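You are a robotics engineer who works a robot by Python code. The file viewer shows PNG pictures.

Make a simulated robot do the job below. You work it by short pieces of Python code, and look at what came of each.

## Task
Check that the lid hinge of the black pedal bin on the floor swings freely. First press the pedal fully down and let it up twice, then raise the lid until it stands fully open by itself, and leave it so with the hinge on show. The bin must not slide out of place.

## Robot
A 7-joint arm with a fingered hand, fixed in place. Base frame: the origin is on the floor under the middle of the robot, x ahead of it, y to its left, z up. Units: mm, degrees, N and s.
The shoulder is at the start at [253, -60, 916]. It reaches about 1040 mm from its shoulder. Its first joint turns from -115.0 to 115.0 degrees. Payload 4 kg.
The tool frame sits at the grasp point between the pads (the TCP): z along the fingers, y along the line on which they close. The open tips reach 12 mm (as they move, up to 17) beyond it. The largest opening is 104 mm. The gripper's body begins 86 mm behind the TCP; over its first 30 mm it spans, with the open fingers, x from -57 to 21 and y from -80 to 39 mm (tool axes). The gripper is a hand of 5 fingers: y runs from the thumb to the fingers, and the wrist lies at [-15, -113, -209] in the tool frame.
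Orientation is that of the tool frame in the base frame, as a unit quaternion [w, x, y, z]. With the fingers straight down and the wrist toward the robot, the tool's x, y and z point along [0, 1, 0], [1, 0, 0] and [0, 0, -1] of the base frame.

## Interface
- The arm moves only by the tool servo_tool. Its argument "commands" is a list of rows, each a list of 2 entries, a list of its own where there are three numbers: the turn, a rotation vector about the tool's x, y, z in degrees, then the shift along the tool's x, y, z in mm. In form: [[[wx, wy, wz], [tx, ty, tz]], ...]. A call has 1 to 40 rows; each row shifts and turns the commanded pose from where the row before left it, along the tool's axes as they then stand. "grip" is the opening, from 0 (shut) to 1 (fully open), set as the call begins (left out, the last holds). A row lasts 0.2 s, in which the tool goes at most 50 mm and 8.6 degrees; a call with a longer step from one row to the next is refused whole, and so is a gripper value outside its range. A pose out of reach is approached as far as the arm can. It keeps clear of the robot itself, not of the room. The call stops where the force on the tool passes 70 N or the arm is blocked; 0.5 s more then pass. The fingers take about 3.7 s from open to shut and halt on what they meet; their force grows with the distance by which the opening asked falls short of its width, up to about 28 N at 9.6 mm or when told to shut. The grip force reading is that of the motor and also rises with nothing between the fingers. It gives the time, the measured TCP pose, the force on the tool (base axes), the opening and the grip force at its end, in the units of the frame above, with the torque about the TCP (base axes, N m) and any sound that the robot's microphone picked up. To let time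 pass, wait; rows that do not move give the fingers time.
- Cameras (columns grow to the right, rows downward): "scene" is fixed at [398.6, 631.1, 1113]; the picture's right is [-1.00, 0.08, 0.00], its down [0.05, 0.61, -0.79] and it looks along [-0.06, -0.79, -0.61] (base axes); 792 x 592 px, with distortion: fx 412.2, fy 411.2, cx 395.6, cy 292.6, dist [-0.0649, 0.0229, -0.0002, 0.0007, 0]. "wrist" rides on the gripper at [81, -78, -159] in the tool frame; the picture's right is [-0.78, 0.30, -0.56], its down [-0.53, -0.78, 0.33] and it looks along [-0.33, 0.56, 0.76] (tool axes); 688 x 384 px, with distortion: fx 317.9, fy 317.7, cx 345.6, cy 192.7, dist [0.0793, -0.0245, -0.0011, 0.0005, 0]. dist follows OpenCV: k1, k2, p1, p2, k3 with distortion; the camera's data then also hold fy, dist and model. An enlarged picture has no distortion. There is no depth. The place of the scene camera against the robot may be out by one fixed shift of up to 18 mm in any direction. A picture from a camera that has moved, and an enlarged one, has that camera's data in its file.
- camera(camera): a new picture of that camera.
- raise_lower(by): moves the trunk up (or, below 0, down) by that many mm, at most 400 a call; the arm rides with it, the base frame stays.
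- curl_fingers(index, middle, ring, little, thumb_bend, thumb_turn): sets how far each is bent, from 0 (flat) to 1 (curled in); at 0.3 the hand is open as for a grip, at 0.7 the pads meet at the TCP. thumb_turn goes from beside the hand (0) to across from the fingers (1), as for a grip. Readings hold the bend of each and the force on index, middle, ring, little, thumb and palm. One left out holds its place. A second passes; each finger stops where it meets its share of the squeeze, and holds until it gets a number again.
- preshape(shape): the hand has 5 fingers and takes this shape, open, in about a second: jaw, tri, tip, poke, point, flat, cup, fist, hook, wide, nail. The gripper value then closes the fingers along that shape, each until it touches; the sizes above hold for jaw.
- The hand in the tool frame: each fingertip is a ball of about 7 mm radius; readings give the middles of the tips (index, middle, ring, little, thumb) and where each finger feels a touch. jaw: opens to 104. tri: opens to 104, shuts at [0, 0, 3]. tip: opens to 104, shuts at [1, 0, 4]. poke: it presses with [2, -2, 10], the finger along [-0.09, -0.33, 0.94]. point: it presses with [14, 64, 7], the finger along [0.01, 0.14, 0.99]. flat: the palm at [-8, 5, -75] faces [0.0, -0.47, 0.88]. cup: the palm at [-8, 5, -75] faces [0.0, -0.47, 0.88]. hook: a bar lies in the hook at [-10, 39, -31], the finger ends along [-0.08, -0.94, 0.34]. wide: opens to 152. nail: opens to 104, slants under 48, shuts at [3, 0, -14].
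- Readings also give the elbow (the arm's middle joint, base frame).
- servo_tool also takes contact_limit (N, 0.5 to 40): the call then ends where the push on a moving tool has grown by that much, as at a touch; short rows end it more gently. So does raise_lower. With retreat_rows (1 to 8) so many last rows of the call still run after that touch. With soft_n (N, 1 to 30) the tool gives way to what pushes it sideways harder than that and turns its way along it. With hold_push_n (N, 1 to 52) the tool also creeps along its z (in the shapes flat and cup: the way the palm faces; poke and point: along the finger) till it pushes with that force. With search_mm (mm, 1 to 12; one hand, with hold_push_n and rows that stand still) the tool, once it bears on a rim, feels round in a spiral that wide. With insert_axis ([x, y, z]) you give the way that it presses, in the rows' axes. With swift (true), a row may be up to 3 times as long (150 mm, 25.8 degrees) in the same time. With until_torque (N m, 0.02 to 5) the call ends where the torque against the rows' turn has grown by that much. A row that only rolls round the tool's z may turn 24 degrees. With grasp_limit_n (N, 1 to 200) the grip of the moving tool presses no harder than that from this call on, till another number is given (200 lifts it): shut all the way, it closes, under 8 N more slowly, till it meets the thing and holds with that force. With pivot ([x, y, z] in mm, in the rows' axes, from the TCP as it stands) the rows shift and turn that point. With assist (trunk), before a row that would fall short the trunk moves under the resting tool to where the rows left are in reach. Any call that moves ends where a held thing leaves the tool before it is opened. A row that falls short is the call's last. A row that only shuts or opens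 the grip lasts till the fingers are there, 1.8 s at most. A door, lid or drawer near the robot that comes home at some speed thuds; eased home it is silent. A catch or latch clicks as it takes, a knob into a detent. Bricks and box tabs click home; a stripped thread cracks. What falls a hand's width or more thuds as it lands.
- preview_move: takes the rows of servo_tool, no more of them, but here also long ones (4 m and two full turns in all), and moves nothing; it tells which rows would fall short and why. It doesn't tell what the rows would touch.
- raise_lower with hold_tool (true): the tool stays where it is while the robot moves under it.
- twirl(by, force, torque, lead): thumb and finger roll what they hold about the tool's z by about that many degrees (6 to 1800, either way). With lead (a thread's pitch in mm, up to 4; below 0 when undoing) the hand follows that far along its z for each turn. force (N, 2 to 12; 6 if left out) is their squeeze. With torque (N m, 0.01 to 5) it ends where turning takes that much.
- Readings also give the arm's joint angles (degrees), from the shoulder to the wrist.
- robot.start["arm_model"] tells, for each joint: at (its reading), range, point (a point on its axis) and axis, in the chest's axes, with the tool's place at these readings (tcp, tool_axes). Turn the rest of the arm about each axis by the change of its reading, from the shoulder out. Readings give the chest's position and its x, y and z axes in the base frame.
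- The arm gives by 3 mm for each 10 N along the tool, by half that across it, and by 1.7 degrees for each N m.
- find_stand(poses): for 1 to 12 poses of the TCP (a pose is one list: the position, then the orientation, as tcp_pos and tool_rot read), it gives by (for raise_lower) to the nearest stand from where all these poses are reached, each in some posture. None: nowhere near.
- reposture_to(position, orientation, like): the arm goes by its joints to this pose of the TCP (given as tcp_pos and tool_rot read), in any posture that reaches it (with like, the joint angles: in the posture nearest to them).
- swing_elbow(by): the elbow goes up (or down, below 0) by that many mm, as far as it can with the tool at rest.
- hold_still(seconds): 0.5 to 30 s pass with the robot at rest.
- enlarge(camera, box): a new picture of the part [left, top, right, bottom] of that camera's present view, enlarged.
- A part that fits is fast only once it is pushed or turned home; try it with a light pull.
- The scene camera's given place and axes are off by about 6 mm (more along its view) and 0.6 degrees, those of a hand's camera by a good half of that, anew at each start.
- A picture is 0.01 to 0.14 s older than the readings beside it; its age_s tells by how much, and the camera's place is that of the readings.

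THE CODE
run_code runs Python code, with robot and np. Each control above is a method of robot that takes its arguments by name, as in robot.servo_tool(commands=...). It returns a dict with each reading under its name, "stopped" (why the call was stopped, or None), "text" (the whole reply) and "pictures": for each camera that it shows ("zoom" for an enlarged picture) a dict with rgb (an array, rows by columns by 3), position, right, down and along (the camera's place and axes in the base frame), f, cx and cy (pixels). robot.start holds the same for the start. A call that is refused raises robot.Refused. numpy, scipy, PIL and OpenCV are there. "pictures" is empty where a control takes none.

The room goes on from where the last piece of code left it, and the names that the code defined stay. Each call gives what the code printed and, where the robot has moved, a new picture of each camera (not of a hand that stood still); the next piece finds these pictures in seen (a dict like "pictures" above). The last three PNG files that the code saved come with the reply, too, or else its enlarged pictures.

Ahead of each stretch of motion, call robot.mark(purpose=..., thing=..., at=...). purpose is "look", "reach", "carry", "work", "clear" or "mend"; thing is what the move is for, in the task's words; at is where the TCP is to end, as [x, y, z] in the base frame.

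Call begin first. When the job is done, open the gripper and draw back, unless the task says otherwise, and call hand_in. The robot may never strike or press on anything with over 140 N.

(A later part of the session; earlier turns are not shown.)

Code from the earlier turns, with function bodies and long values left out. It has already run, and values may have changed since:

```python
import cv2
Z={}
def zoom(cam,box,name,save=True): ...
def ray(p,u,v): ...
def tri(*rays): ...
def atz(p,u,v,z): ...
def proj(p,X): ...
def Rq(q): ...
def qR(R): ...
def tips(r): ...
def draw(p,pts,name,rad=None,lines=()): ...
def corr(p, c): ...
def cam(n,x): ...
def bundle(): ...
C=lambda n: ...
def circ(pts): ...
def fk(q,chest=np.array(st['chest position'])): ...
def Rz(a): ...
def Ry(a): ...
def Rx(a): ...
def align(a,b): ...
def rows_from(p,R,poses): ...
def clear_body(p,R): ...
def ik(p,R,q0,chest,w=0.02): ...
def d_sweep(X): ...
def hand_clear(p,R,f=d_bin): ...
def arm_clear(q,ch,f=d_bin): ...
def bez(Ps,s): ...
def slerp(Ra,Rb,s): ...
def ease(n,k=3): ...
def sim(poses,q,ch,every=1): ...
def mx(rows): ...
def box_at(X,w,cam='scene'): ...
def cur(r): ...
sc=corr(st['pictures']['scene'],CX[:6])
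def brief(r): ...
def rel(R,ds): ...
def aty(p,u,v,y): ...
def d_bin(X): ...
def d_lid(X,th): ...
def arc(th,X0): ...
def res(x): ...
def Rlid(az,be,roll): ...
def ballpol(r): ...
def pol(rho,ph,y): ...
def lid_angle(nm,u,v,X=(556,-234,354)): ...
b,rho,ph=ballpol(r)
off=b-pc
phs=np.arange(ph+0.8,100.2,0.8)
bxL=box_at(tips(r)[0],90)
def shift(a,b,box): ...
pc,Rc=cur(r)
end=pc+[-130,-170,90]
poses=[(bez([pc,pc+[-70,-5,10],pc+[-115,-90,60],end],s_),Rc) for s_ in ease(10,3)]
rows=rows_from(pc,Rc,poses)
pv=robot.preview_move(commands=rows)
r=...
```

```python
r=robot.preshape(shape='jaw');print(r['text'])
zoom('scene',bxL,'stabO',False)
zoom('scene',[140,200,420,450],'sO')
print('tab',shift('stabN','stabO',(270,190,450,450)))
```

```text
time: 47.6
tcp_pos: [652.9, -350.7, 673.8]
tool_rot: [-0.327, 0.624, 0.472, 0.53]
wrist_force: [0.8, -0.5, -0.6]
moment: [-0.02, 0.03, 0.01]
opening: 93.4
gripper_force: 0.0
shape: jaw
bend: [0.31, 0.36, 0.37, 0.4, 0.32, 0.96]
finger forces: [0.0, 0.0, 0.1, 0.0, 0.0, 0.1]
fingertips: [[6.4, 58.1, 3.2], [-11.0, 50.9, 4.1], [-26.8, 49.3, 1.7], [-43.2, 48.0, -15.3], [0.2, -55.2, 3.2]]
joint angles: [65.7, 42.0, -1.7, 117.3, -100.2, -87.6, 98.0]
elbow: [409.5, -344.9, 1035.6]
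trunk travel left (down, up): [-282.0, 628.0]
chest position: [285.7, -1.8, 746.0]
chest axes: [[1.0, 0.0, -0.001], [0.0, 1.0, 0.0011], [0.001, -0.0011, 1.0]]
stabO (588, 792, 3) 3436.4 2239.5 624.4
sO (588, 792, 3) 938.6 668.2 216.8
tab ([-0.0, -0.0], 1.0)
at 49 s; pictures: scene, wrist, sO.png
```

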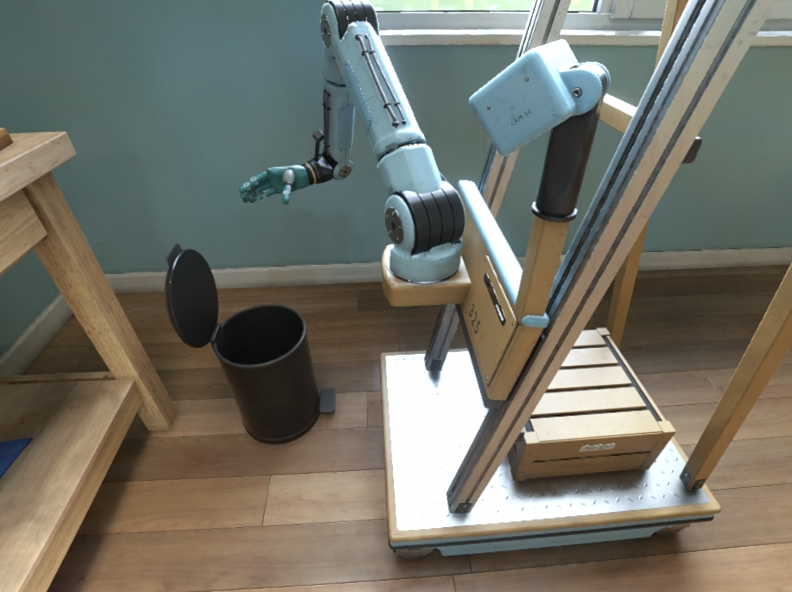

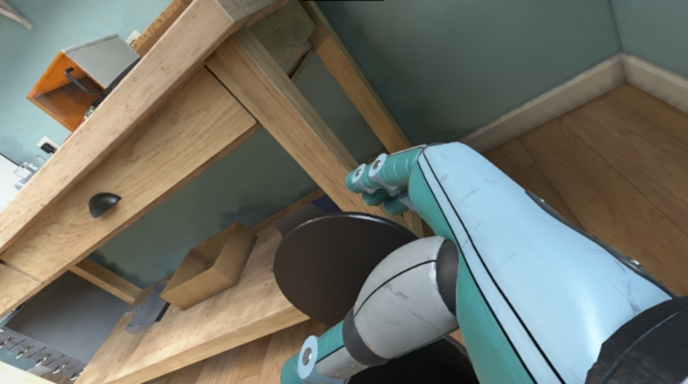

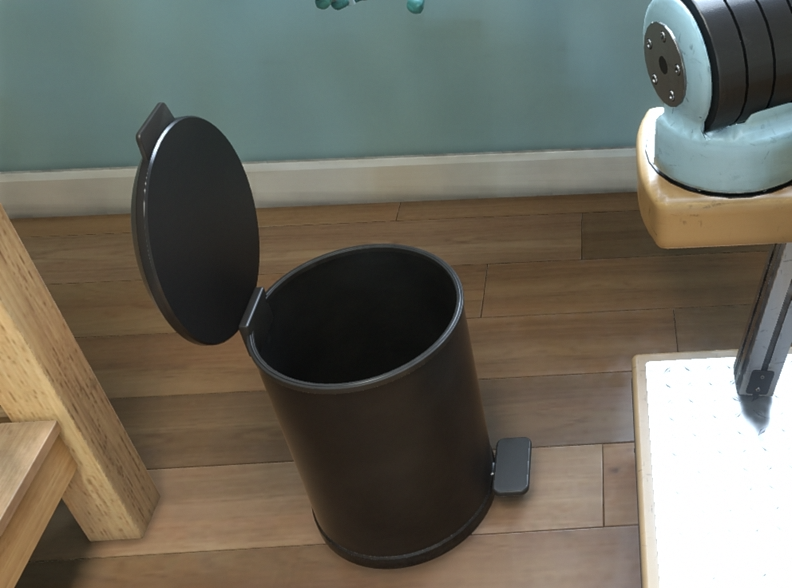

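Request:
hand_in()

```text
Handed in.
```

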